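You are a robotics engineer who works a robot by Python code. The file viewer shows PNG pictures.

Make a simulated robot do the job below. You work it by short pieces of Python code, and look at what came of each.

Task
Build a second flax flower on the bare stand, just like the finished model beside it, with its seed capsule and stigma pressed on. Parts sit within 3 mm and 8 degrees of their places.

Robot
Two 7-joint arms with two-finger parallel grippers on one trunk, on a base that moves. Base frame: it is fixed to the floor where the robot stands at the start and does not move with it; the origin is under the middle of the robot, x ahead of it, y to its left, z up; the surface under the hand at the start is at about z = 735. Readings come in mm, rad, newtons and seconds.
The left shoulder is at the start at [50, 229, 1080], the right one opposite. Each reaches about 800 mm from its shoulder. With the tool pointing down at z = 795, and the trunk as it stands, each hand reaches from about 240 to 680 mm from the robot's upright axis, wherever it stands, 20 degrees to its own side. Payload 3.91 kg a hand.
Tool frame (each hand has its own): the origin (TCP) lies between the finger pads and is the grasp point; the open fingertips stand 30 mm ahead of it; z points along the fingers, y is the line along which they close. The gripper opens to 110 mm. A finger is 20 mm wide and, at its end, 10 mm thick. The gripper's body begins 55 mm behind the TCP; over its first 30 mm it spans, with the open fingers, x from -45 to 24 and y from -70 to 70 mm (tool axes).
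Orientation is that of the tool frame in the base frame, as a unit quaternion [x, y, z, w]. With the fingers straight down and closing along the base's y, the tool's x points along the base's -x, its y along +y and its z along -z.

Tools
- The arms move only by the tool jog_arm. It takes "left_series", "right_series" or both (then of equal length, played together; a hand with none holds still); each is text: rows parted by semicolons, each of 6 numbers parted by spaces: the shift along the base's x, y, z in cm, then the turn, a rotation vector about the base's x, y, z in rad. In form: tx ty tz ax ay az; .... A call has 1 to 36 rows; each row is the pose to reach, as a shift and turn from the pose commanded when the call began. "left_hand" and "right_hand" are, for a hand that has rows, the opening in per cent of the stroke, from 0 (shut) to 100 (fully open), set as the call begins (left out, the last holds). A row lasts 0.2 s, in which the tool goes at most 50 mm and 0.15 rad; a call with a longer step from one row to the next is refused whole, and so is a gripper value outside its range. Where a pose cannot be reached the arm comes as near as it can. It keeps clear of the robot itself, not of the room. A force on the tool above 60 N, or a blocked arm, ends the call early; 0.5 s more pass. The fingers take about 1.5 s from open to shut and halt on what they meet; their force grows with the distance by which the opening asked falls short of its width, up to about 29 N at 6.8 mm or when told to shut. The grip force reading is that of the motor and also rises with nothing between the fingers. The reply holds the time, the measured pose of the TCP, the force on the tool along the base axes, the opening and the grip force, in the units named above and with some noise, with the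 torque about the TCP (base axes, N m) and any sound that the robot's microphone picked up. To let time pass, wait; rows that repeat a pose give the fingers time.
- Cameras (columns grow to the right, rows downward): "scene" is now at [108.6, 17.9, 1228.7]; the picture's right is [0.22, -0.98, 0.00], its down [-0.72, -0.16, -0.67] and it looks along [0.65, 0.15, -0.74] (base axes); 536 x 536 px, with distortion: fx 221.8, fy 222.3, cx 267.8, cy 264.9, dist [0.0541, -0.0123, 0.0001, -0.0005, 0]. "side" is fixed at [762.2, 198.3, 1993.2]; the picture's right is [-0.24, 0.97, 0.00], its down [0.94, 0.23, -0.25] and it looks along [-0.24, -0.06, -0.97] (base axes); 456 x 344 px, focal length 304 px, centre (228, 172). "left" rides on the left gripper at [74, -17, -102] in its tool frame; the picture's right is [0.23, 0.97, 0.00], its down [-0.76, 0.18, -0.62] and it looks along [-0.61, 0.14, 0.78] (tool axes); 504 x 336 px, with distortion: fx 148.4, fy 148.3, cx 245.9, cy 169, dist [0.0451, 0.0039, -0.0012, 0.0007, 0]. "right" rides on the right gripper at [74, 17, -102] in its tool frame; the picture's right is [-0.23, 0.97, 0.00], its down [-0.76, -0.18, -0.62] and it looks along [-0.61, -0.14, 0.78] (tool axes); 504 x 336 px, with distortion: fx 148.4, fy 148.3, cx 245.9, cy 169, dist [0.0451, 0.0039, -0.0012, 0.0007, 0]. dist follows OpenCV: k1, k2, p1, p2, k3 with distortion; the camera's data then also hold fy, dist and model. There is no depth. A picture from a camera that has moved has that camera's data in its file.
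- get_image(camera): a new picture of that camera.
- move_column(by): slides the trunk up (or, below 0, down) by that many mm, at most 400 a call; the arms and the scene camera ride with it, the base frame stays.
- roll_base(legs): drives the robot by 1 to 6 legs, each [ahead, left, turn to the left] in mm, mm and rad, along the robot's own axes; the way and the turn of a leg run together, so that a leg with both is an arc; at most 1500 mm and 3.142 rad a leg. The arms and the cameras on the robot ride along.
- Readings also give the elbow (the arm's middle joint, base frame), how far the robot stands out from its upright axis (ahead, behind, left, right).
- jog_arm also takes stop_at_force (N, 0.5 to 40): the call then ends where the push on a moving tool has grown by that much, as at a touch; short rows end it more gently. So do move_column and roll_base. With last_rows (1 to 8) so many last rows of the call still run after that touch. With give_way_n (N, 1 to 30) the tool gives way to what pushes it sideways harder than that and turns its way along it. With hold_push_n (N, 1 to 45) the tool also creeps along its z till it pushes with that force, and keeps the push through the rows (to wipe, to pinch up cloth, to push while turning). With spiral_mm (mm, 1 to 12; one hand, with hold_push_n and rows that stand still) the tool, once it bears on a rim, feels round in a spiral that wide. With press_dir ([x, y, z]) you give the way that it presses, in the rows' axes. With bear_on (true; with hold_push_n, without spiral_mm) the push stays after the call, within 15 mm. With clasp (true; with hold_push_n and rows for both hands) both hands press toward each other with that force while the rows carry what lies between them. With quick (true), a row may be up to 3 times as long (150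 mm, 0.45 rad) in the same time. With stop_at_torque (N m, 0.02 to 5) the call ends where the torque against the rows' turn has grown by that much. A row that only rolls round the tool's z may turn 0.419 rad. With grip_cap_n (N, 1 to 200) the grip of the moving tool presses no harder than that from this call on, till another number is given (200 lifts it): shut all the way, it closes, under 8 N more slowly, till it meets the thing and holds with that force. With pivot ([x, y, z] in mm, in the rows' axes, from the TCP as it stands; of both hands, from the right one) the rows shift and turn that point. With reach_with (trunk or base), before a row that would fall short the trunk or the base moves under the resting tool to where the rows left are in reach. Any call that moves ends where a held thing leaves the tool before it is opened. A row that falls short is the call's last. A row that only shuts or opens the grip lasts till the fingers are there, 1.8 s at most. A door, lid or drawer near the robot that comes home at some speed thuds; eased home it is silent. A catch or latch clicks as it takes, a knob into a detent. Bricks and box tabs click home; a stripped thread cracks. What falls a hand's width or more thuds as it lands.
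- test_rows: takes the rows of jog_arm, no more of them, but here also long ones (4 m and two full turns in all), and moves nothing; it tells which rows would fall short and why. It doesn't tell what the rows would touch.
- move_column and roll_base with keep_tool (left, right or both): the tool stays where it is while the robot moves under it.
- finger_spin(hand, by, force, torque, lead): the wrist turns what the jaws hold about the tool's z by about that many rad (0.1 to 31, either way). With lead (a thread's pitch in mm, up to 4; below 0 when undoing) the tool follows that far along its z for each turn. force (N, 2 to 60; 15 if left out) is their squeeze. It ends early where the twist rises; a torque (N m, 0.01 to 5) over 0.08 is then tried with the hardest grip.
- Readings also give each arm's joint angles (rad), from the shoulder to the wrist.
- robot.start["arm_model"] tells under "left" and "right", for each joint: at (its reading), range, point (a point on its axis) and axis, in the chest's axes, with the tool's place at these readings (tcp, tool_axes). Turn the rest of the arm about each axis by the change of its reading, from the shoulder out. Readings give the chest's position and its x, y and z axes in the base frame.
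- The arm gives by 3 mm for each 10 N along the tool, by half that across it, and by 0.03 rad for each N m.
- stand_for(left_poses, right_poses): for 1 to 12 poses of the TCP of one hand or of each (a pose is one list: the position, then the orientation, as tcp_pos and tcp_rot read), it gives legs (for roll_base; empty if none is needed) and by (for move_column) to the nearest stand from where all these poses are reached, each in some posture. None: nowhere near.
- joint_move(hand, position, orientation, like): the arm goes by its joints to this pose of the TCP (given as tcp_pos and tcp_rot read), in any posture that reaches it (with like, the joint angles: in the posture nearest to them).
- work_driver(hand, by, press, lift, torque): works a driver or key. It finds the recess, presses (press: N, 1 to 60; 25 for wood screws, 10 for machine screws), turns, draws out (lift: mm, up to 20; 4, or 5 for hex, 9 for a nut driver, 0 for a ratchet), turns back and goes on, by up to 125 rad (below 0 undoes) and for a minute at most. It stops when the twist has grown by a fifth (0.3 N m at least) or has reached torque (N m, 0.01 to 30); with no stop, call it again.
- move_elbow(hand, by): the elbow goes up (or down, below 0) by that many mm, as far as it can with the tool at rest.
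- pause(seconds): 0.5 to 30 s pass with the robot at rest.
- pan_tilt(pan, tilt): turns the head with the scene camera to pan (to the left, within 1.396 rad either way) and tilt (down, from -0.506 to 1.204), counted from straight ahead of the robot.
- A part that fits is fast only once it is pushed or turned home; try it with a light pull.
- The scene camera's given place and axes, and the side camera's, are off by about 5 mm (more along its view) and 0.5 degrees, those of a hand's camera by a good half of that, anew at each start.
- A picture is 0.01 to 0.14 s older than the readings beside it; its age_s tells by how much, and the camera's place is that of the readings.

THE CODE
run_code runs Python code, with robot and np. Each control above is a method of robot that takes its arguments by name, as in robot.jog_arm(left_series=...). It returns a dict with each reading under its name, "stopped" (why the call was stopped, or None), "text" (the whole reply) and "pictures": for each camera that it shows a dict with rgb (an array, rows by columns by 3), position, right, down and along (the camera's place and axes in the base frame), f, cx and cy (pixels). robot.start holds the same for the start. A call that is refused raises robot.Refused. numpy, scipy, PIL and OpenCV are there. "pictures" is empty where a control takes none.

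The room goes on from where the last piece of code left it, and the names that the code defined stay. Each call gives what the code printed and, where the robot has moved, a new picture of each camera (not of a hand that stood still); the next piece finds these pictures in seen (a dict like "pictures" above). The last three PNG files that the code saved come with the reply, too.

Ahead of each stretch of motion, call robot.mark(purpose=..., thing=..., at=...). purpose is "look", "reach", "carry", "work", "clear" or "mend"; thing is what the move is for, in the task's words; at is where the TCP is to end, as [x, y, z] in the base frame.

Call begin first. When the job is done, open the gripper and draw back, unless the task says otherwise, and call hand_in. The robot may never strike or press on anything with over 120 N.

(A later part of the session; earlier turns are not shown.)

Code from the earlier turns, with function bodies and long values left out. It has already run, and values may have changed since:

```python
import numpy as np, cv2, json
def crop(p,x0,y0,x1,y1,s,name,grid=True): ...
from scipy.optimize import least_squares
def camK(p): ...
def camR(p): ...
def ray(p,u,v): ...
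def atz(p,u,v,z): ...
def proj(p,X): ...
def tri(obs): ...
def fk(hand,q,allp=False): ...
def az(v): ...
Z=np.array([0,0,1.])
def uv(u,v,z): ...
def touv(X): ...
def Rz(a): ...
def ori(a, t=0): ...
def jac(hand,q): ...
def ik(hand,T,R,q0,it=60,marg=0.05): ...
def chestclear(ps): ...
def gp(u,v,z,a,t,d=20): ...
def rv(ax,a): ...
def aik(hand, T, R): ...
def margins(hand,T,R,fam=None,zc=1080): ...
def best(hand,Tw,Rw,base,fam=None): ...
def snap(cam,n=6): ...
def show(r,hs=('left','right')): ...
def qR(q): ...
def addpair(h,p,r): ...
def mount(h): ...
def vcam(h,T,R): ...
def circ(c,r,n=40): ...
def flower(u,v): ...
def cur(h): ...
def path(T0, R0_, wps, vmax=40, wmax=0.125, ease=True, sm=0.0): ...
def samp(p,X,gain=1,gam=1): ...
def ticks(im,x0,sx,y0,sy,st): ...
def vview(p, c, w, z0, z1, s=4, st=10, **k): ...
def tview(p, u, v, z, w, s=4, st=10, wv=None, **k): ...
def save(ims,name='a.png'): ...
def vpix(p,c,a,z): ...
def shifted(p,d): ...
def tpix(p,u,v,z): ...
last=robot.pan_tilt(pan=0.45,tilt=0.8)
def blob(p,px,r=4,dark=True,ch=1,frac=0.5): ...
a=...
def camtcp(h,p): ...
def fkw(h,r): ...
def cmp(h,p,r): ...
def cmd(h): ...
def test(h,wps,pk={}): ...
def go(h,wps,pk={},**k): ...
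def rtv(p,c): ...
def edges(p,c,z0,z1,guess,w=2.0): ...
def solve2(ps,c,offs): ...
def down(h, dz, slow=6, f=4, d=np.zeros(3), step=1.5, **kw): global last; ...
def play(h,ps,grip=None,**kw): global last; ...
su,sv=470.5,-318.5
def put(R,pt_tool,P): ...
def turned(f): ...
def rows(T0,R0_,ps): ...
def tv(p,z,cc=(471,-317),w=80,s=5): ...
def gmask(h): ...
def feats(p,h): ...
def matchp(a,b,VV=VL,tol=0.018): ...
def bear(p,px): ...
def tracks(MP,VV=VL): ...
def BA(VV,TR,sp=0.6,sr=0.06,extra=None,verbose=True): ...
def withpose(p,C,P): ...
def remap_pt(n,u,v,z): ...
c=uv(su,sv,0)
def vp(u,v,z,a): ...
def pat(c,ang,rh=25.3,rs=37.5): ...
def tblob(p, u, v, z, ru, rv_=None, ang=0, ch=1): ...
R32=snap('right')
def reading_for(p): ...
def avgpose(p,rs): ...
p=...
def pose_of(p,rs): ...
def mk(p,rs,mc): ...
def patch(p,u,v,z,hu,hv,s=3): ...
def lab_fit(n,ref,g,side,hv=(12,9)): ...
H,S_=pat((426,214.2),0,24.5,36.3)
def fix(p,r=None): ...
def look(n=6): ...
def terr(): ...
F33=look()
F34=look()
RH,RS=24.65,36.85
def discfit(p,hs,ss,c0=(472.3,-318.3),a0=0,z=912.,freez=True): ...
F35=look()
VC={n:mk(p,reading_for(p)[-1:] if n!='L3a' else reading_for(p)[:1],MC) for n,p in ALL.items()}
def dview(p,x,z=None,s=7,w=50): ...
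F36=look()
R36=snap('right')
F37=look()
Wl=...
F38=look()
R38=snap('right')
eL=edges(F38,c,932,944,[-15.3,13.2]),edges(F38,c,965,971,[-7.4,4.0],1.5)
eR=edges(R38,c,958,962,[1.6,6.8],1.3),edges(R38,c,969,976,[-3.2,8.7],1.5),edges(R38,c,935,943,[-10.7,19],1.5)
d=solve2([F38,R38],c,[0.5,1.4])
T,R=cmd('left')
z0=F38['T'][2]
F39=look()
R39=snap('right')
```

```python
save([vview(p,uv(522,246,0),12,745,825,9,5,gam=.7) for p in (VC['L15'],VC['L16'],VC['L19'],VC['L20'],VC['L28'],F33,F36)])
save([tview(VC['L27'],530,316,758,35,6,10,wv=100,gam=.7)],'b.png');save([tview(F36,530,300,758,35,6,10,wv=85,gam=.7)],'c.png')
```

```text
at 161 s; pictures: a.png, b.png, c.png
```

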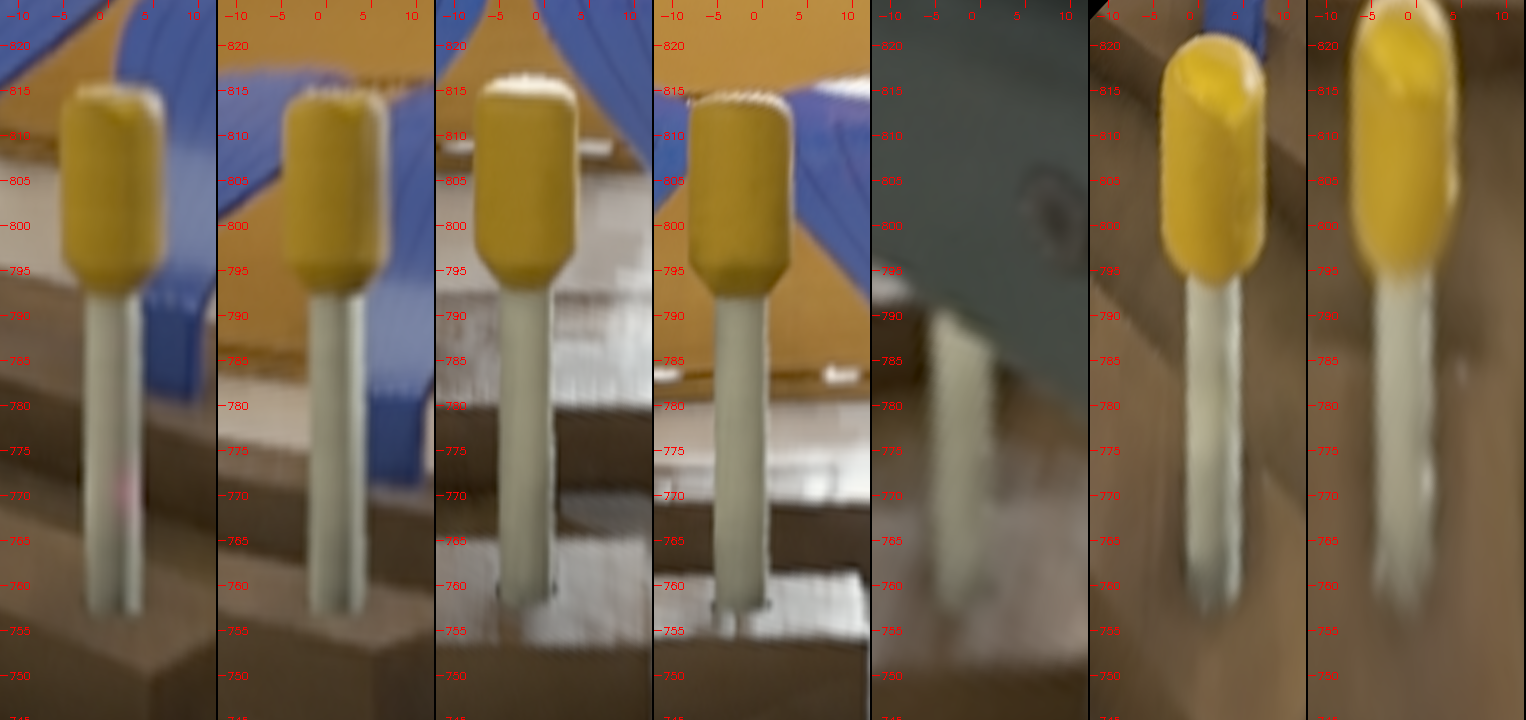

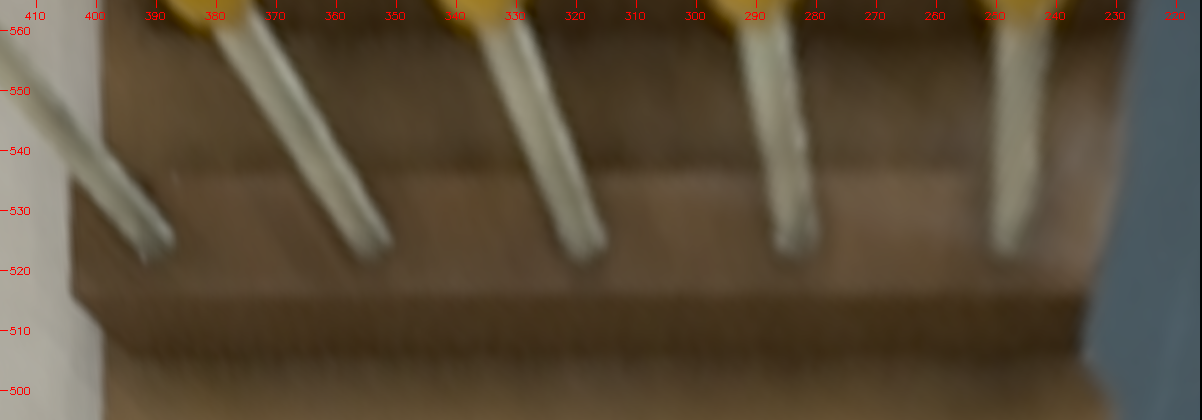

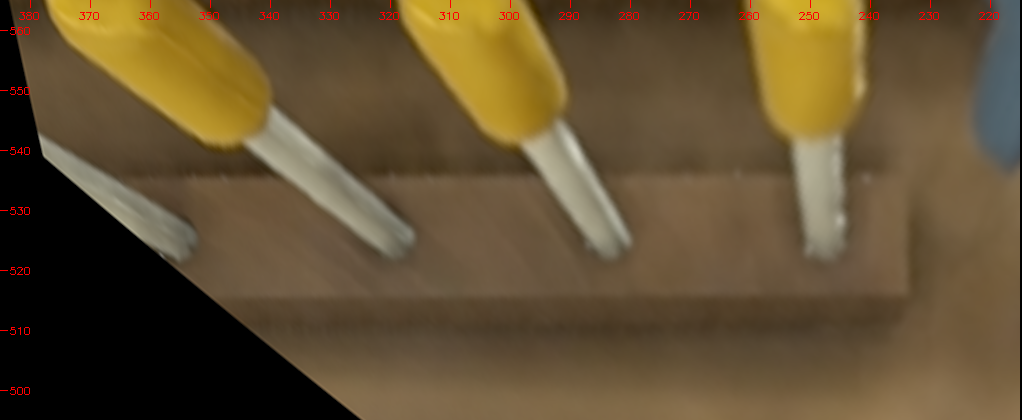

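```python
def axisfit(ps,u,v,z0,z1,hw,w=2.0):
    for it in range(3):
        c_=uv(u,v,0);E=[edges(p,c_,z0,z1,[-hw,hw],w) for p in ps];d=solve2(ps,c_,[e.mean() for e in E]);u,v=touv(c_+d)[:2]
    return np.array([u,v]),np.round([e.mean() for e in E],2),np.round([e[1]-e[0] for e in E],2)
ps=[VC['L15'],VC['L16'],VC['L19'],VC['L20'],F33,F36]
print(axisfit(ps,525.3,247.3,799,809,5.6));print(axisfit(ps,525.3,247.3,765,780,3,1.5))
print(axisfit([VC['L15'],VC['L27'],VC['L32'],F36,VC['L28']],525.5,283,799,809,5.6));print(axisfit([VC['L27'],VC['L32'],F36,VC['L28']],525.5,319,799,809,5.6))
p=VC['L19'];H,S_=pat((426.6,214.6),0.1,RH,RS)
save([tview(p,*H[1],763.4,6,40,1,gam=.8),tview(p,*H[3],763.4,6,40,1,gam=.8),tview(p,*S_[0],763.4,6,40,1,wv=10,gam=.8)])
```

```text
(array([525.96, 248.21]), array([-0.62, -0.22, -0.12, -0.41,  0.81,  0.55]), array([11.43, 11.73, 11.31, 11.79, 12.13, 12.42]))
(array([526.1 , 248.08]), array([-0.71, -0.  ,  0.08, -0.51,  0.7 ,  0.42]), array([6.34, 6.28, 6.32, 5.49, 6.2 , 6.49]))
(array([525.59, 283.5 ]), array([-0.82,  0.43,  0.77, -0.09, -0.28]), array([11.9 , 12.43, 12.05, 12.16, 11.94]))
code26:12: RuntimeWarning: invalid value encountered in scalar divide
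  m=np.abs(a-g_)<w;k=np.clip(gr[m]-.5*gr[m].max(),0,None);out.append((a[m]*k).sum()/k.sum())
Traceback (most recent call last):
  File "code73", line 8, in <module>
    print(axisfit([VC['L15'],VC['L27'],VC['L32'],F36,VC['L28']],525.5,283,799,809,5.6));print(axisfit([VC['L27'],VC['L32'],F36,VC['L28']],525.5,319,799,809,5.6))
                                                                                              ~~~~~~~^^^^^^^^^^^^^^^^^^^^^^^^^^^^^^^^^^^^^^^^^^^^^^^^^^^^^^^^^^^
  File "code73", line 4, in axisfit
    c_=uv(u,v,0);E=[edges(p,c_,z0,z1,[-hw,hw],w) for p in ps];d=solve2(ps,c_,[e.mean() for e in E]);u,v=touv(c_+d)[:2]
                                                                ~~~~~~^^^^^^^^^^^^^^^^^^^^^^^^^^^^^
  File "code26", line 15, in solve2
    A=np.array([rtv(p,c)[:2] for p in ps]);return np.r_[np.linalg.lstsq(A,np.array(offs),rcond=None)[0],0]
                                                        ~~~~~~~~~~~~~~~^^^^^^^^^^^^^^^^^^^^^^^^^^^^^
numpy.linalg.LinAlgError: SVD did not converge in Linear Least Squares
at 161 s; pictures: none, as the robot has not moved
```

```python
p=VC['L19'];H,S_=pat((426.6,214.6),0.1,RH,RS)
save([tview(p,*H[1],763.4,6,30,1,gam=.8),tview(p,*H[3],763.4,6,30,1,gam=.8),tview(p,*S_[0],763.4,6,30,1,wv=10,gam=.8)],'b.png')
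def fwd(a): return uv(np.cos(np.radians(a)),np.sin(np.radians(a)),0)
def sp_(u,v,z,a,off=3): return uv(u,v,z)-off*fwd(a),ori(a,0)
T,R=cmd('left')
Wl=[(np.r_[T[:2],1055.],R),vp(495,-220,1055,-50),vp(520,100,950,-58),sp_(526,248.1,890,-65),sp_(526,248.1,830,-65)]
robot.mark(purpose="clear",thing="stigma",at=list(Wl[0][0]))
go('left',[],grip=27,hold=1)
robot.mark(purpose="reach",thing="first stamen",at=list(Wl[-1][0]))
go('left',Wl,pk=dict(sm=14))
F40=look();R40=snap('right');print('T',touv(F40['T']),'want',touv(Wl[-1][0]))
save([vview(F40,uv(526,248.1,0),25,740,840,7,5,gam=.7),vview(R40,uv(su,sv,0),30,900,1010,6.5,5,gam=.6)])
```

```text
t 161.2 stop None uvz [ 471.57 -319.13 1013.4 ] F [ 0.65 -0.28  0.1 ] Tq [0.01, 0.02, 0.0] gap 26.6 gf 0.1
   rows 1 err [-1.49  0.36  0.4 ] rot [ 0.19 -0.18 -0.24] q [1.511, 0.435, -1.389, 1.604, 1.52, -1.73, 0.895] chest z 1171.2
    ["left joints allow a turn about the tool's z of: [3.84, -2.094]"]
t 165.6 stop None uvz [525.37 251.39 829.8 ] F [-0.63 -0.04  0.4 ] Tq [-0.03, 0.0, -0.04] gap 26.6 gf 0.1
   rows 20 err [ 0.63  0.57 -0.2 ] rot [0.15 0.06 0.2 ] q [1.244, 1.901, -1.869, 1.763, 1.56, -0.958, -0.702] chest z 1172.1
    ["left joints allow a turn about the tool's z of: [2.269, -3.665]"]
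T [525.25 251.24 829.86] want [524.73 250.82 830.  ]
at 166 s; pictures: scene, left, side, b.png, a.png
```

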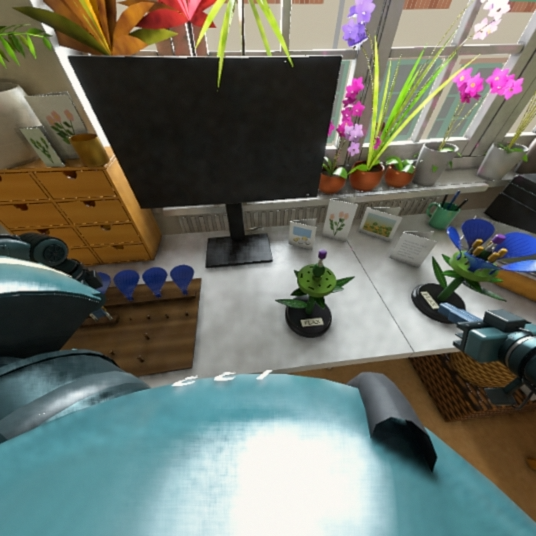

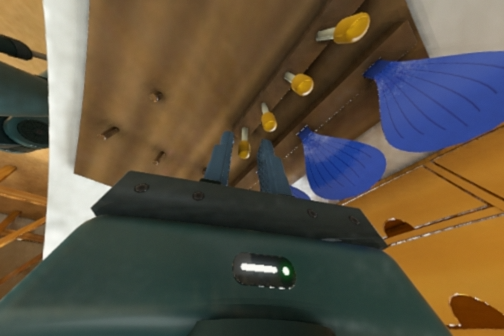

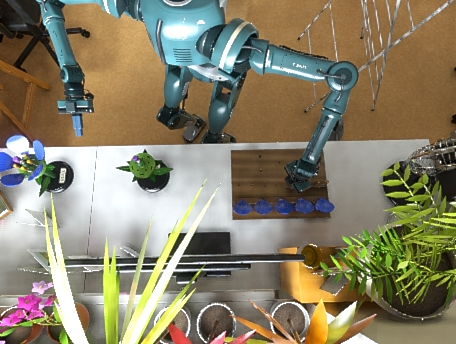

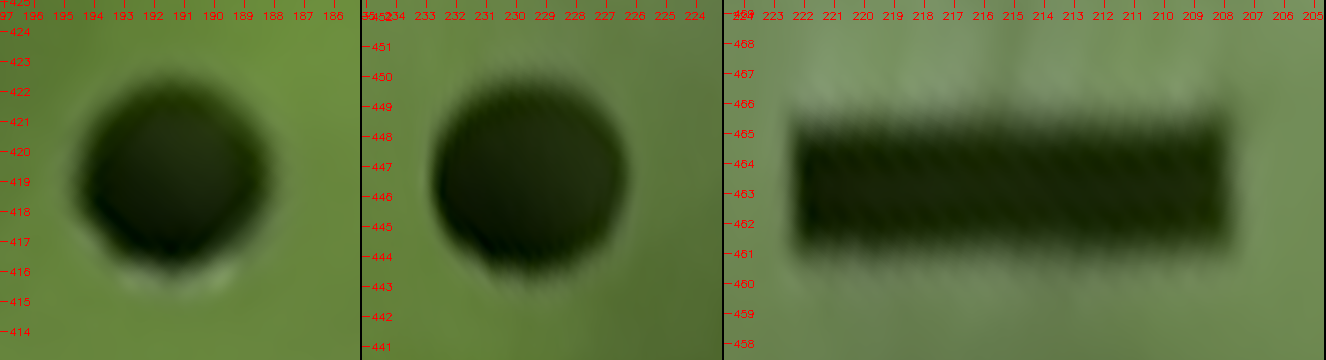

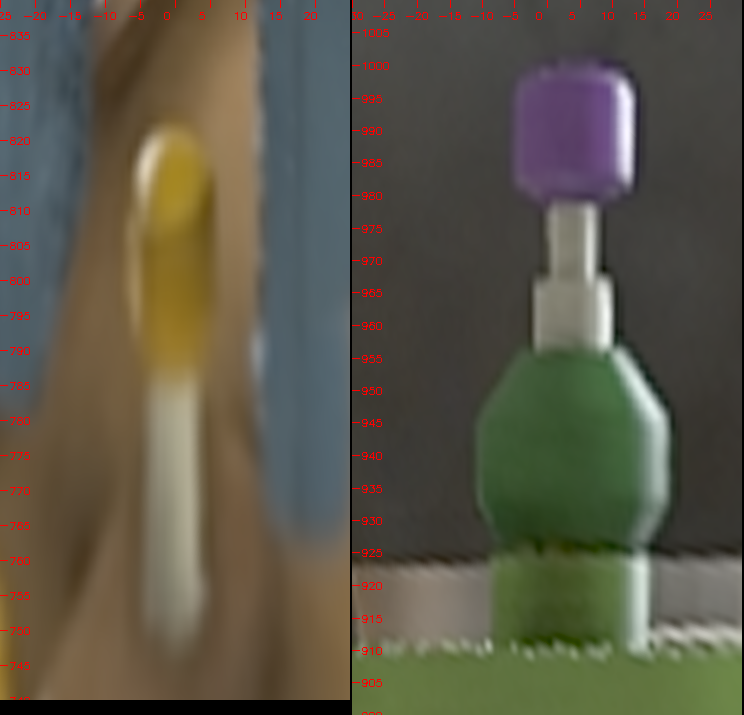

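```python
go('left',[],grip=0,hold=1,grip_cap_n=15)
F41=look();print('T',touv(F41['T']))
assert 8<last['left_finger_gap']<13
DC=np.array([472.6,-318.3])
def hole(azi,r_=RH): return DC+r_*np.array([np.cos(np.radians(azi)),np.sin(np.radians(azi))])
h=hole(108)
robot.mark(purpose="carry",thing="first stamen",at=list(sp_(*h,984,-72)[0]))
T,R=cmd('left')
Wl=[(T+45*Z,R),vp(520,130,950,-67),vp(495,-100,1020,-70),vp(465,-250,1032,-72),sp_(*h,1030,-72),sp_(*h,1005,-72)]
go('left',Wl,pk=dict(sm=14))
F42=look();R42=snap('right');print('T',touv(F42['T']))
save([vview(F42,uv(*h,0),20,890,990,8,5,gam=.7),vview(R42,uv(*h,0),20,900,980,10,5,gam=.6),tview(F42,472,-310,912,50,8,10,gam=.7)])
```

```text
t 167.0 stop None uvz [525.34 251.29 829.9 ] F [-0.54 -0.48 -0.4 ] Tq [-0.01, -0.03, 0.0] gap 11.0 gf 14.2
   rows 1 err [ 0.61  0.48 -0.1 ] rot [ 0.15  0.06 -0.16] q [1.243, 1.901, -1.868, 1.765, 1.56, -0.958, -0.709] chest z 1172.1
    ["left joints allow a turn about the tool's z of: [2.269, -3.665]"]
T [525.16 251.05 829.75]
t 171.0 stop None uvz [ 464.65 -292.42 1006.7 ] F [-0.26  0.17 -0.9 ] Tq [-0.02, 0.02, -0.01] gap 11.0 gf 13.9
   rows 18 err [ 0.59 -0.42  1.7 ] rot [-0.15  0.21  0.18] q [1.522, 0.525, -1.414, 1.73, 1.553, -1.705, 0.524] chest z 1165.0
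    ["left joints allow a turn about the tool's z of: [3.491, -2.443]"]
T [ 463.88 -292.73 1005.5 ]
at 171 s; pictures: scene, left, side, a.png
```

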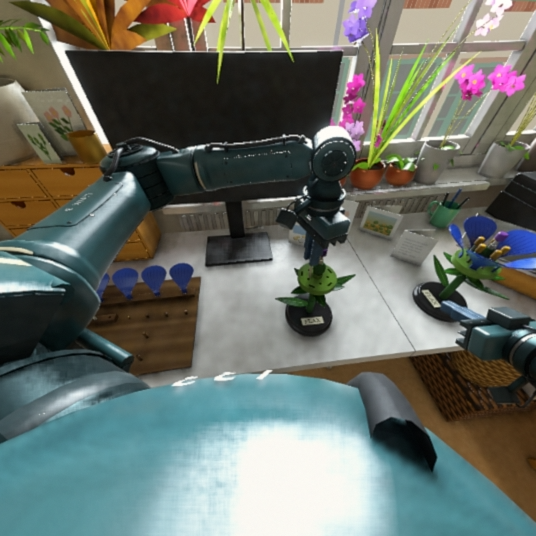

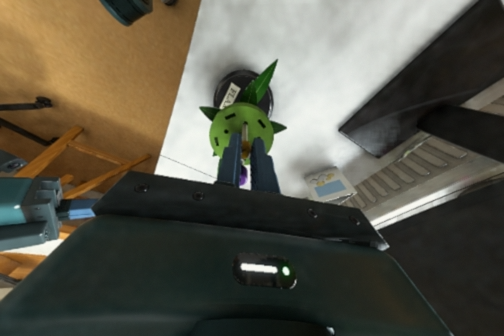

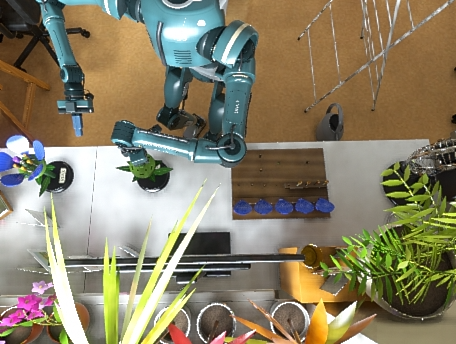

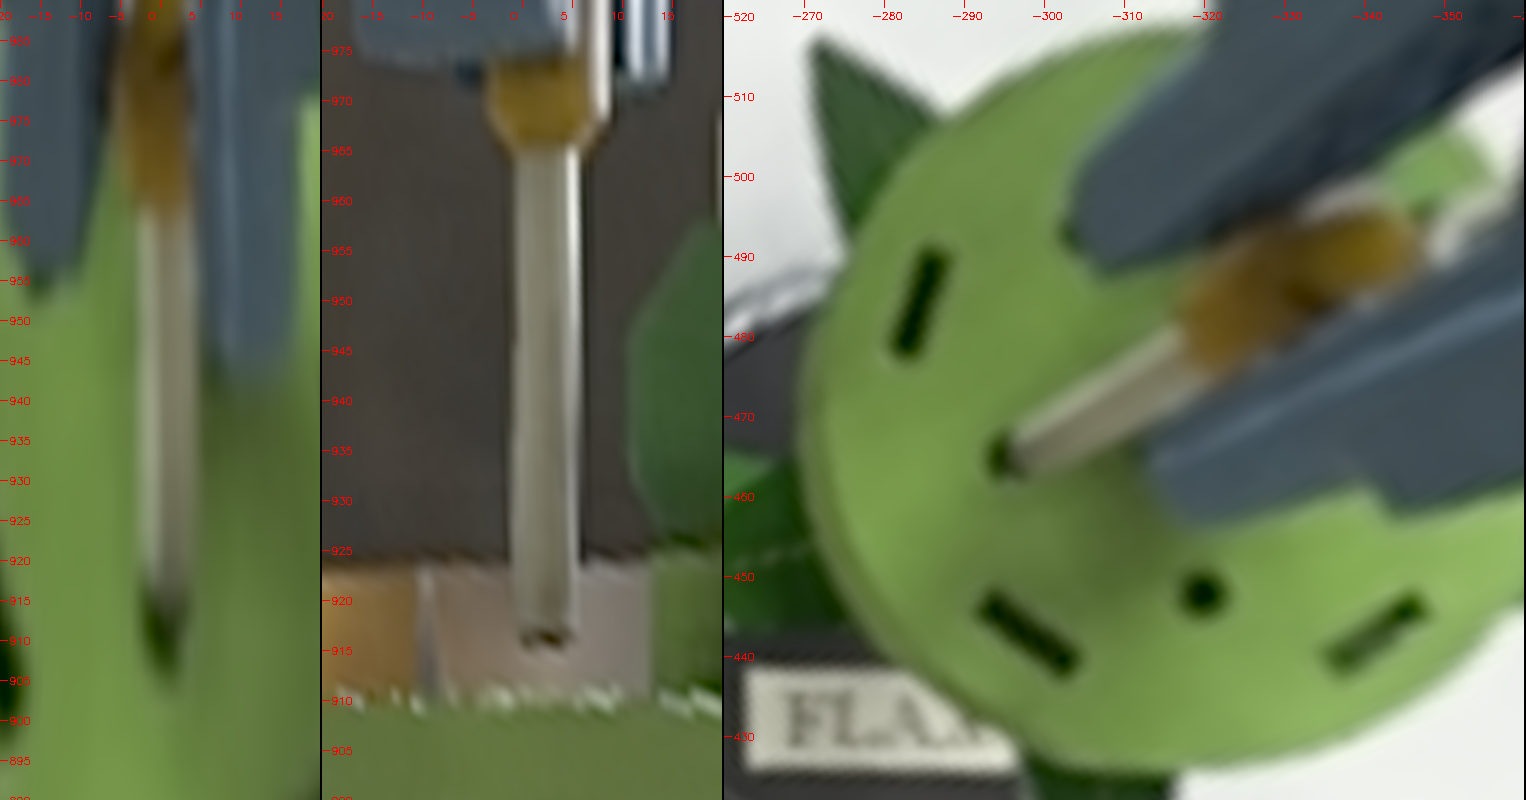

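```python
from scipy.special import erf
def luma(p):
    if 'Y' not in p: p['Y']=(p['f32']@np.array([.299,.587,.114])).astype(np.float64)
    return p['Y']
def featfit(p,q,z,ang=None):
    # fit a blurred dark hole (ang None) or slot in the plane z, on the real pixels
    q=np.array(q,float);Y=luma(p)
    for it in range(2):
        c0=tpix(p,*q,z);xs,ys=np.meshgrid(np.arange(int(c0[0])-16,int(c0[0])+18),np.arange(int(c0[1])-16,int(c0[1])+18));xs=xs.ravel();ys=ys.ravel()
        ok=(xs>=0)&(xs<504)&(ys>=0)&(ys<336);xs=xs[ok];ys=ys[ok]
        K,d=camK(p);xy=cv2.undistortPointsIter(np.c_[xs,ys].astype(float)[:,None],K,d,None,None,(3,50,1e-8))[:,0]
        dr=np.c_[xy,np.ones(len(xy))]@camR(p);P=p['position']+dr*((z-p['position'][2])/dr[:,2])[:,None];w=touv(P)[:,:2]-q
        if ang is not None:
            ca,sa=np.cos(np.radians(ang)),np.sin(np.radians(ang));w=w@np.array([[ca,-sa],[sa,ca]]);m=(np.abs(w[:,0])<4.9)&(np.abs(w[:,1])<10)
        else: m=np.hypot(*w.T)<6
        w=w[m];I=Y[ys[m],xs[m]]
        def f(x):
            e=w-x[:2];s=abs(x[2])*1.414+1e-3
            if ang is None: ind=.5*(1-erf((np.hypot(*e.T)-x[3])/s))
            else: ind=.25*(erf((e[:,0]+x[3]-1.1)/s)-erf((e[:,0]-x[3]+1.1)/s))*(erf((e[:,1]+x[3]+4.05)/s)-erf((e[:,1]-x[3]-4.05)/s))
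            A=np.c_[1-ind,(1-ind)*w[:,0],(1-ind)*w[:,1],ind];return A@np.linalg.lstsq(A,I,rcond=None)[0]-I
        s=least_squares(f,[0,0,.7,3.2],loss='soft_l1',f_scale=4);e=s.x[:2]
        if ang is not None: e=np.array([[ca,-sa],[sa,ca]])@e
        q=q+e
    return q,np.std(s.fun),s.x[3]
def discfit(p,hs,ss,c0=None,a0=0.1,z=912.,zs=1.0,vb=True):
    H,S_=pat(DC if c0 is None else c0,a0,RH,RS);px={};inf=[]
    for t,ks in (('h',hs),('s',ss)):
        for k in ks:
            q,sd,r_=featfit(p,(H if t=='h' else S_)[k],z,None if t=='h' else 72*k+a0);px[t,k]=tpix(p,*q,z);inf.append((t,k,round(sd,1),round(r_,2)))
    def f(x):
        h,s=pat(x[:2],x[2],RH,RS)
        return np.r_[np.concatenate([tpix(p,*(h if t=='h' else s)[k],x[3])-px[t,k] for t,k in px])/.1,(x[3]-z)/zs,(x[2]-a0)/.5]
    s=least_squares(f,[*DC,a0,z],loss='soft_l1')
    if vb: print('disc',s.x,'res px',np.hypot(*s.fun[:-2].reshape(-1,2).T)*.1,[(a,b,float(c_),float(d_)) for a,b,c_,d_ in inf])
    return s.x
for p,hs,ss in [(F34,[0,3,4],[1,2,3]),(F35,[0,4],[1,2,3]),(F38,[0,2,3,4],[1,2,3]),(F39,[0,4],[1,2,3]),(F42,[0],[1,2,3])]: x=discfit(p,hs,ss,zs=3)
c=uv(su,sv,0)
for p in (R32,R36,R40,R42): print(edges(p,c,914,921,[-8.4,15.7],1.5),edges(p,c,897,907,[-44,52],2))
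print('pin L',edges(F42,uv(*h,0),922,940,[-2.3,4.3],1.5),'pin R',edges(R42,uv(*h,0),918,922,[-1,5.3],1.3),edges(R42,uv(*h,0),950,960,[-.7,5.9],1.3))
```

```text
disc [ 472.39 -317.81    0.26  912.96] res px [0.13 0.09 0.17 0.2  0.04 0.07] [('h', 0, 4.6, 3.0), ('h', 3, 3.2, 2.93), ('h', 4, 2.1, 2.99), ('s', 1, 4.7, 3.03), ('s', 2, 4.6, 3.31), ('s', 3, 3.1, 3.03)]
disc [ 472.46 -318.33    0.17  912.9 ] res px [0.28 0.14 0.17 0.03 0.12] [('h', 0, 3.2, 3.09), ('h', 4, 4.1, 2.99), ('s', 1, 3.5, 3.1), ('s', 2, 4.3, 3.33), ('s', 3, 4.2, 3.11)]
disc [ 472.58 -317.97    0.28  913.7 ] res px [0.26 2.04 0.12 0.18 0.2  0.09 0.02] [('h', 0, 3.0, 2.9), ('h', 2, 6.7, 2.32), ('h', 3, 3.6, 2.71), ('h', 4, 3.0, 2.98), ('s', 1, 3.0, 3.05), ('s', 2, 4.4, 3.06), ('s', 3, 6.6, 2.97)]
disc [ 472.54 -317.87    0.14  913.46] res px [0.13 0.18 0.11 0.05 0.06] [('h', 0, 3.8, 3.06), ('h', 4, 2.3, 2.95), ('s', 1, 5.0, 2.91), ('s', 2, 4.7, 3.26), ('s', 3, 4.9, 3.04)]
disc [ 472.45 -319.25    0.12  913.04] res px [0.13 0.03 0.07 0.02] [('h', 0, 3.1, 2.79), ('s', 1, 2.3, 3.05), ('s', 2, 3.3, 3.22), ('s', 3, 4.9, 3.21)]
[-8.52 15.51] [-44.06  51.12]
[-8.52 15.56] [-44.03  51.17]
[-8.59 15.44] [-44.17  51.19]
[-8.55 15.5 ] [-44.08  51.13]
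pin L [-2.59  4.58] pin R [-0.73  4.67] [-0.6   5.61]
at 171 s; pictures: none, as the robot has not moved
```

```python
DC=np.array([472.45,-318.0]);ZD=913.1
def sink(d,zs,f=3.5):
    T,R=cmd('left');return play('left',[(T+d-z*Z,R) for z in zs],stop_at_force=f)
d=solve2([F42,R42],uv(*h,0),[-0.33,0.2]);print(touv(d));z0=F42['T'][2]
sink(d,[1.5,3,4.2,5.4,6.6,7.8,9.5,12,15,17.5,19,20.2,21.2])
F43=look();R43=snap('right');print('T',touv(F43['T']),'sunk',z0-F43['T'][2])
save([vview(R43,uv(*h,0),20,900,980,10,5,gam=.6),tview(F43,472,-310,913,50,8,10,gam=.7)])
```

```text
[0.35 0.06 0.  ]
t 174.0 stop None uvz [ 463.74 -290.01  984.8 ] F [0.66 0.13 1.8 ] Tq [0.0, 0.03, 0.01] gap 11.0 gf 14.0
   rows 13 err [-0.66  1.94  1.  ] rot [-0.3   0.16  0.18] q [1.484, 0.529, -1.433, 1.731, 1.515, -1.672, 0.52]
T [ 464.23 -292.43  984.11] sunk 21.38760005919221
at 174 s; pictures: scene, left, side, a.png
```

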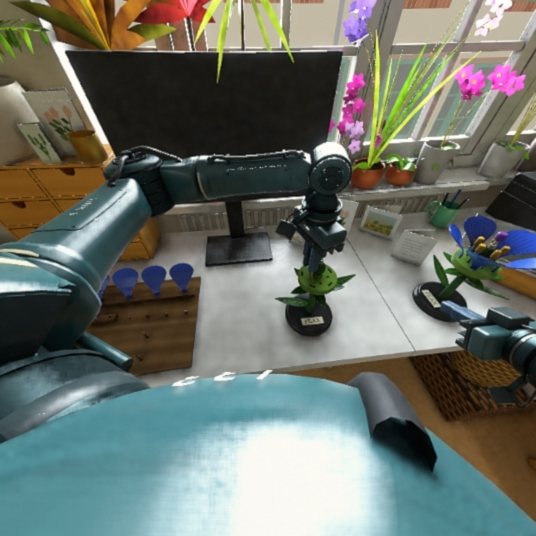

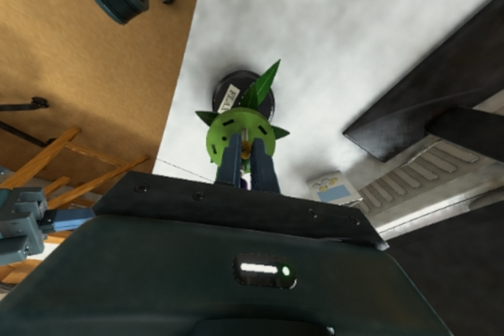

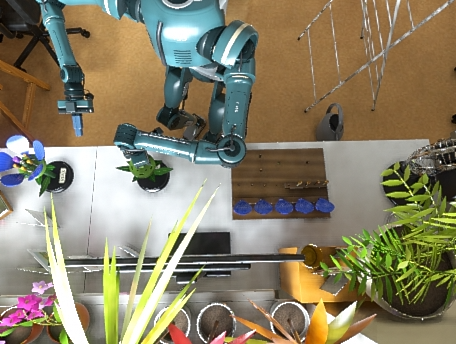

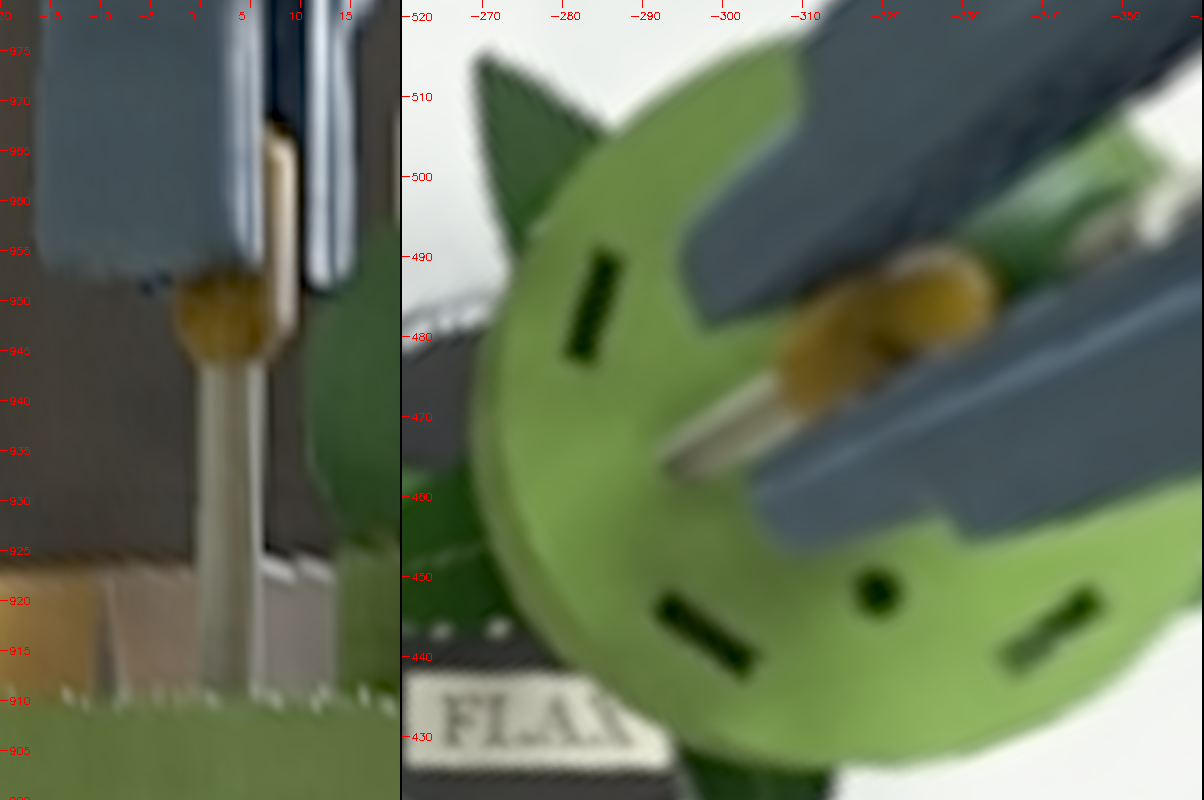

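```python
ST=[np.array([526,248.1]),np.array([525.8,283.7]),np.array([525.7,319.3]),np.array([525.6,355.0]),np.array([525.5,390.6])]
print(axisfit([VC['L27'],F36,F40,F41],*ST[1],799,809,5.6),axisfit([VC['L27'],F36,F40,F41],*ST[2],799,809,5.6),axisfit([VC['L27'],VC['L32'],F40,F41],*ST[3],799,809,5.6),sep='\n')
names=['first','second','third','fourth','fifth']
def leave_to(prev,Wl,thing,g0,g1):
    robot.mark(purpose="clear",thing=prev,at=list(Wl[0][0]))
    tt=test('left',Wl,dict(sm=14));assert 'every row' in tt,tt
    go('left',[],grip=g0,hold=1,quiet=True)
    robot.mark(purpose="reach",thing=thing,at=list(Wl[-1][0]))
    go('left',Wl[:1],pk=dict(ease=False)) if False else None
    go('left',Wl,pk=dict(sm=14))
T,R=cmd('left');a=-140
Wl=[(np.r_[T[:2],1050.],R),vp(475,-220,1050,-78),vp(520,100,960,-115),sp_(*ST[1],890,a),sp_(*ST[1],830,a)]
leave_to("first stamen",Wl,"second stamen",19,19)
F44=look();R44=snap('right');print('T',touv(F44['T']),'want',touv(Wl[-1][0]))
save([vview(F44,uv(*ST[1],0),25,740,840,7,5,gam=.7),vview(R44,uv(su,sv,0),40,900,1010,6.5,5,gam=.6)])
```

```text
Traceback (most recent call last):
  File "code78", line 3, in <module>
    print(axisfit([VC['L27'],F36,F40,F41],*ST[1],799,809,5.6),axisfit([VC['L27'],F36,F40,F41],*ST[2],799,809,5.6),axisfit([VC['L27'],VC['L32'],F40,F41],*ST[3],799,809,5.6),sep='\n')
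                                                                                                                  ~~~~~~~^^^^^^^^^^^^^^^^^^^^^^^^^^^^^^^^^^^^^^^^^^^^^^^^^^
  File "code73", line 4, in axisfit
    c_=uv(u,v,0);E=[edges(p,c_,z0,z1,[-hw,hw],w) for p in ps];d=solve2(ps,c_,[e.mean() for e in E]);u,v=touv(c_+d)[:2]
                                                                ~~~~~~^^^^^^^^^^^^^^^^^^^^^^^^^^^^^
  File "code26", line 15, in solve2
    A=np.array([rtv(p,c)[:2] for p in ps]);return np.r_[np.linalg.lstsq(A,np.array(offs),rcond=None)[0],0]
                                                        ~~~~~~~~~~~~~~~^^^^^^^^^^^^^^^^^^^^^^^^^^^^^
numpy.linalg.LinAlgError: SVD did not converge in Linear Least Squares
at 174 s; pictures: none, as the robot has not moved
```

```python
import warnings;warnings.simplefilter('ignore')
def axisfit(ps,u,v,z0,z1,hw,w=2.0):
    for it in range(3):
        c_=uv(u,v,0);E=[(p,edges(p,c_,z0,z1,[-hw,hw],w)) for p in ps];E=[(p,e) for p,e in E if np.isfinite(e).all() and abs(e[1]-e[0]-2*hw)<1.6]
        d=solve2([p for p,e in E],c_,[e.mean() for p,e in E]);u,v=touv(c_+d)[:2]
    return np.array([u,v]),np.round([e.mean() for p,e in E],2)
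for k in range(1,5): print(axisfit([VC['L27'],VC['L28'],VC['L32'],VC['L23'],F36,F40],*ST[k],799,809,5.8))
names=['first','second','third','fourth','fifth']
def leave_to(prev,Wl,thing,g0):
    tt=test('left',Wl,dict(sm=14));assert 'every row' in tt,tt
    robot.mark(purpose="clear",thing=prev,at=list(Wl[0][0]))
    go('left',[],grip=g0,hold=1,quiet=True)
    robot.mark(purpose="reach",thing=thing,at=list(Wl[-1][0]))
    go('left',Wl,pk=dict(sm=14))
T,R=cmd('left');a=-140
Wl=[(np.r_[T[:2],1050.],R),vp(475,-220,1050,-78),vp(520,100,960,-115),sp_(*ST[1],890,a),sp_(*ST[1],830,a)]
leave_to("first stamen",Wl,"second stamen",24)
F44=look();R44=snap('right');print('T',touv(F44['T']),'want',touv(Wl[-1][0]))
save([vview(F44,uv(*ST[1],0),25,740,840,7,5,gam=.7),vview(R44,uv(su,sv,0),40,900,1010,6.5,5,gam=.6)])
```

```text
(array([526.47, 283.7 ]), array([ 0.49, -0.23,  0.2 , -0.4 , -0.03]))
(array([525.39, 319.44]), array([ 0.46, -0.19,  0.04, -0.04, -0.27]))
(array([526.09, 355.69]), array([ 0.52, -0.44, -1.21,  0.03]))
(array([525.43, 390.68]), array([-0.,  0.]))
t 174.5 stop None uvz [ 463.74 -290.01  984.8 ] F [-0.02  0.32 -0.3 ] Tq [-0.02, -0.04, 0.0] gap 24.0 gf 0.0
    ["left joints allow a turn about the tool's z of: [3.491, -2.443]"]
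t 179.0 stop None uvz [527.64 286.91 829.7 ] F [ 0.1  -0.03  0.2 ] Tq [0.05, -0.01, -0.03] gap 24.0 gf 0.0
   rows 20 err [-0.46  1.29 -0.3 ] rot [-0.    0.26 -0.08] q [1.22, 1.939, -1.834, 1.684, 1.646, -0.976, -2.162] chest z 1160.2
    ["left joints allow a turn about the tool's z of: [0.698, -5.061]"]
T [528.02 286.48 829.64] want [528.1  285.63 830.  ]
at 179 s; pictures: scene, left, side, a.png
```

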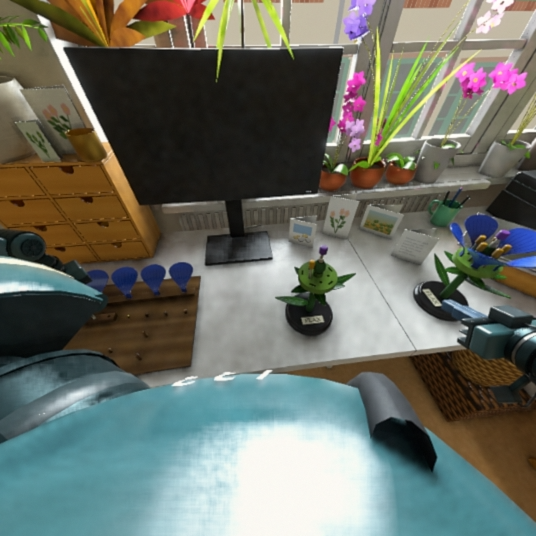

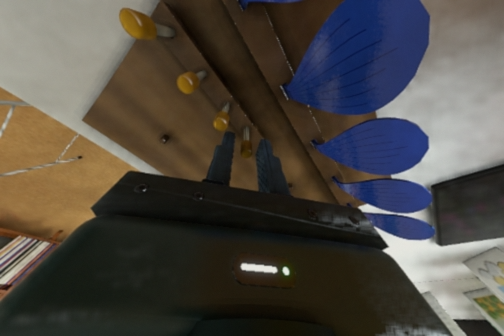

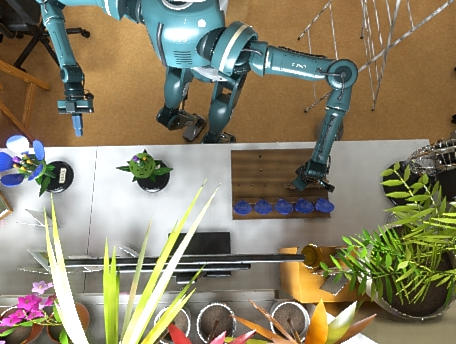

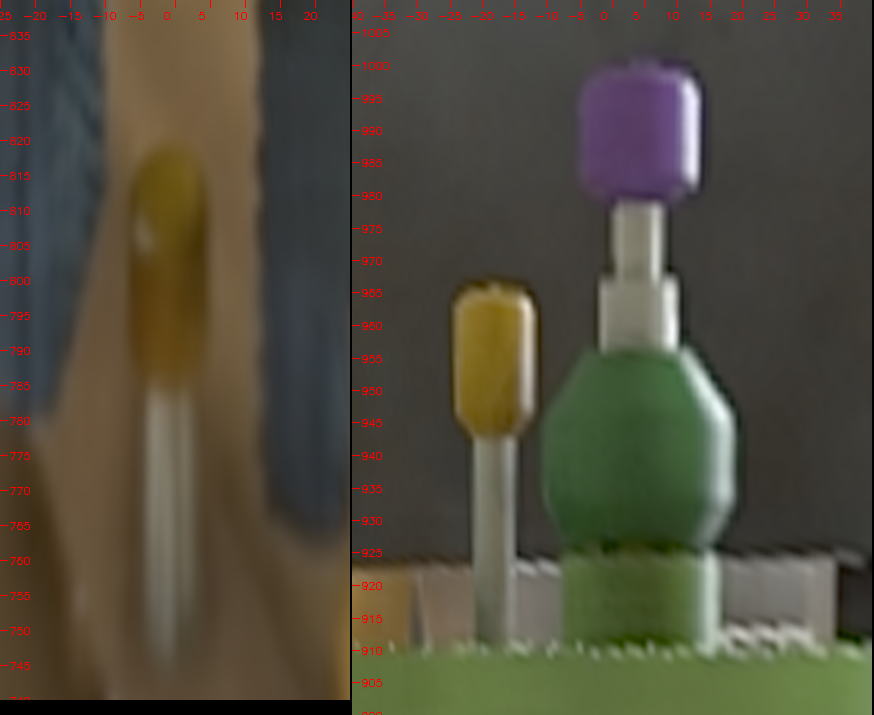

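```python
def grip_shift(d,cap,lo,hi):
    T,R=cmd('left')
    if np.linalg.norm(d)>.7: go('left',[(T+d,R)],grip=0,hold=4,grip_cap_n=cap,quiet=True)
    else: go('left',[],grip=0,hold=1,grip_cap_n=cap,quiet=True)
    if last['left_grasp_force']<.5*cap: go('left',[],hold=2,quiet=True)
    assert lo<last['left_finger_gap']<hi
grip_shift(1.3*fwd(-50)-.6*fwd(-140),15,8,13)
F45=look();print('T',touv(F45['T']))
h=hole(324);a=-216
robot.mark(purpose="carry",thing="second stamen",at=list(sp_(*h,984,a)[0]))
T,R=cmd('left')
Wl=[(T+45*Z,R),vp(530,130,950,-160),vp(535,-150,1020,-195),vp(530,-320,1030,-213),sp_(*h,1028,a),sp_(*h,1005,a)]
go('left',Wl,pk=dict(sm=14))
F46=look();R46=snap('right');print('T',touv(F46['T']))
def toolview(p,s=12,w=14,z0=5,z1=100,gam=.7):
    # plane through the nominal pin axis (tool x=-3), facing the camera; same for every picture of this camera
    P=p['T']+p['R']@np.array([-3,0,0]);rt=p['R']@np.array([-0.211,-0.977,0]);a_,zz=np.meshgrid(np.arange(-w,w,1/s),np.arange(z0,z1,1/(s*.6)))
    return ticks(samp(p,P+a_[...,None]*rt+zz[...,None]*p['R'][:,2],gam=gam),-w,s,z0,s*.6,5)
save([toolview(F42),toolview(F46),vview(R46,uv(*h,0),15,900,980,8.5,5,gam=.6),tview(F46,478,-322,ZD,50,6.8,10,gam=.7)])
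```

```text
t 180.0 stop None uvz [529.05 285.6  830.7 ] F [-0.28  0.9   0.1 ] Tq [0.04, -0.02, 0.01] gap 10.8 gf 14.3
    ["left joints allow a turn about the tool's z of: [0.698, -5.061]"]
T [529.78 285.48 829.7 ]
t 184.4 stop None uvz [ 496.08 -333.15 1004.6 ] F [-0.45 -0.5   0.2 ] Tq [-0.02, 0.03, 0.02] gap 10.4 gf 14.2
   rows 20 err [ 1.26  1.11 -0.4 ] rot [-0.02 -0.11 -0.09] q [1.489, 0.389, -1.344, 1.482, 1.471, -1.758, -2.121] chest z 1160.3
    ["left joints allow a turn about the tool's z of: [0.873, -5.061]"]
T [ 495.45 -333.19 1004.8 ]
at 184 s; pictures: scene, left, side, a.png
```

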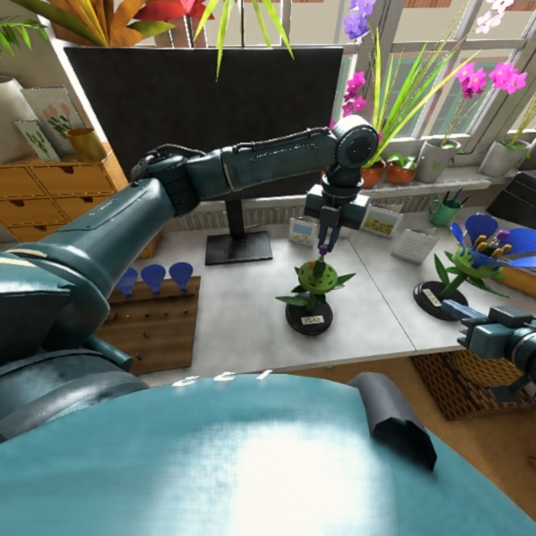

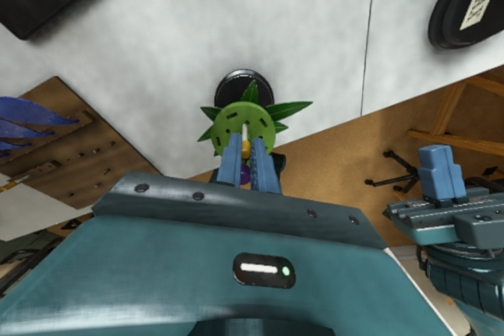

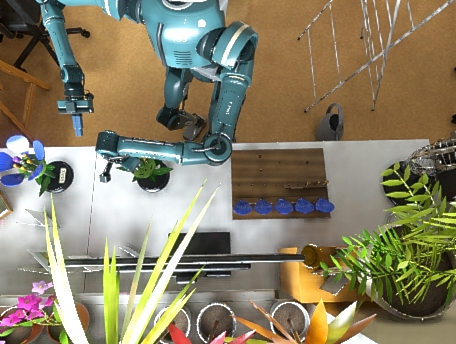

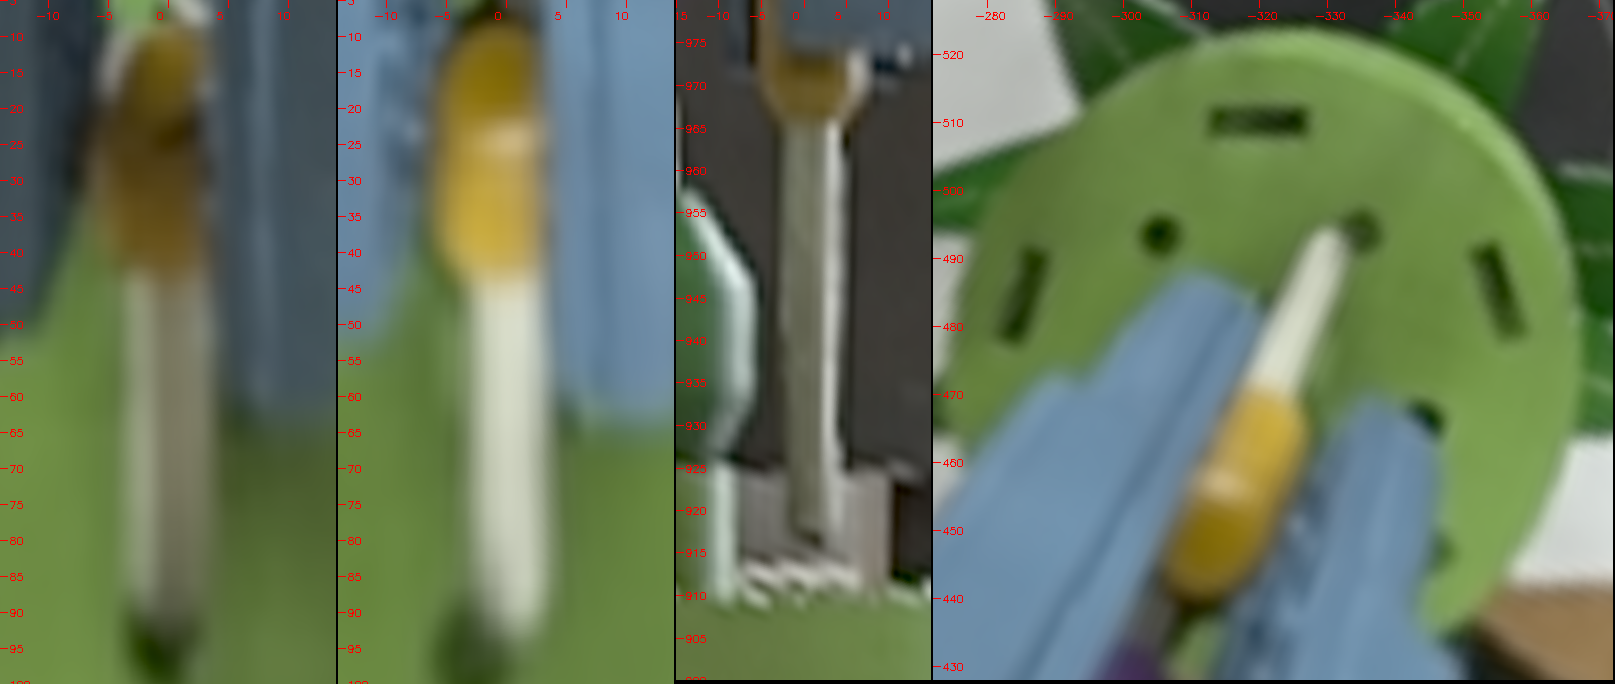

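```python
def pin_offset(F,Rp,azi,hs,ss,xt=-3.0,zt=87.1,c0=None,useR=True):
    x=discfit(F,hs,ss,c0=c0,z=ZD,zs=.7);hl=x[:2]+RH*np.array([np.cos(np.radians(azi+x[2])),np.sin(np.radians(azi+x[2]))])
    tip=F['T']+F['R']@np.array([xt,0,zt]);e=edges(F,tip,tip[2]+6,tip[2]+18,[-3.4,3.4],1.8);rl=rtv(F,tip);tip=tip+e.mean()*rl
    dL=uv(*hl,tip[2])-tip;print('left-only d',touv(dL),'lateral',dL@rl,'along',dL@np.cross(Z,rl),'edges',e,'gap',tip[2]-x[3])
    if not useR: return dL,None
    h_=uv(*hole(azi),0);rr=rtv(Rp,h_);g=2.64-dL@rr
    eR=edges(Rp,h_,926,936,[g-3,g+3],2.0);oR=2.64-(eR.mean()-.15);print('right: edges',eR,'move',oR,'left-only says',dL@rr)
    A=np.array([rl[:2]/.2,np.cross(Z,rl)[:2]/.7,rr[:2]/.3]);b=np.array([dL@rl/.2,dL@np.cross(Z,rl)/.7,oR/.3]);d=np.r_[np.linalg.lstsq(A,b,rcond=None)[0],0];print('d',touv(d));return dL,d
dL,d=pin_offset(F46,R46,324,[3],[0,1,4],c0=(473.3,-320))
```

```text
disc [ 473.28 -320.15    0.65  912.45] res px [0.17 0.08 0.09 0.05] [('h', 3, 2.4, 2.86), ('s', 0, 4.7, 3.31), ('s', 1, 2.6, 3.21), ('s', 4, 4.2, 3.14)]
left-only d [-0.08 -3.14  0.  ] lateral -2.9026657411520707 along -1.2087234026658202 edges [-2.53  3.07] gap 5.234641688244665
right: edges [-1.9   3.18] move 2.149539385055782 left-only says 2.48589119786726
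d [-0.36 -3.01  0.  ]
at 184 s; pictures: none, as the robot has not moved
```

```python
z0=F46['T'][2]
sink(d,[1,2,3.2,4.4,5.6,6.8,8,9.5,12,15,17.5,19,20.2,21.0])
F47=look();R47=snap('right');print('T',touv(F47['T']),'sunk',z0-F47['T'][2])
save([vview(R47,uv(*h,0),20,900,980,8,5,gam=.6),tview(F47,478,-322,ZD,50,6.4,10,gam=.7)])
```

```text
t 187.4 stop None uvz [ 493.73 -337.28  984.1 ] F [-0.09  0.44  0.6 ] Tq [0.03, 0.02, 0.0] gap 10.4 gf 13.9
   rows 14 err [-0.73 -0.02  0.1 ] rot [-0.13 -0.09 -0.09] q [1.454, 0.382, -1.36, 1.473, 1.442, -1.724, -2.124]
T [ 494.8  -336.64  984.01] sunk 20.783107596637933
at 187 s; pictures: scene, left, side, a.png
```

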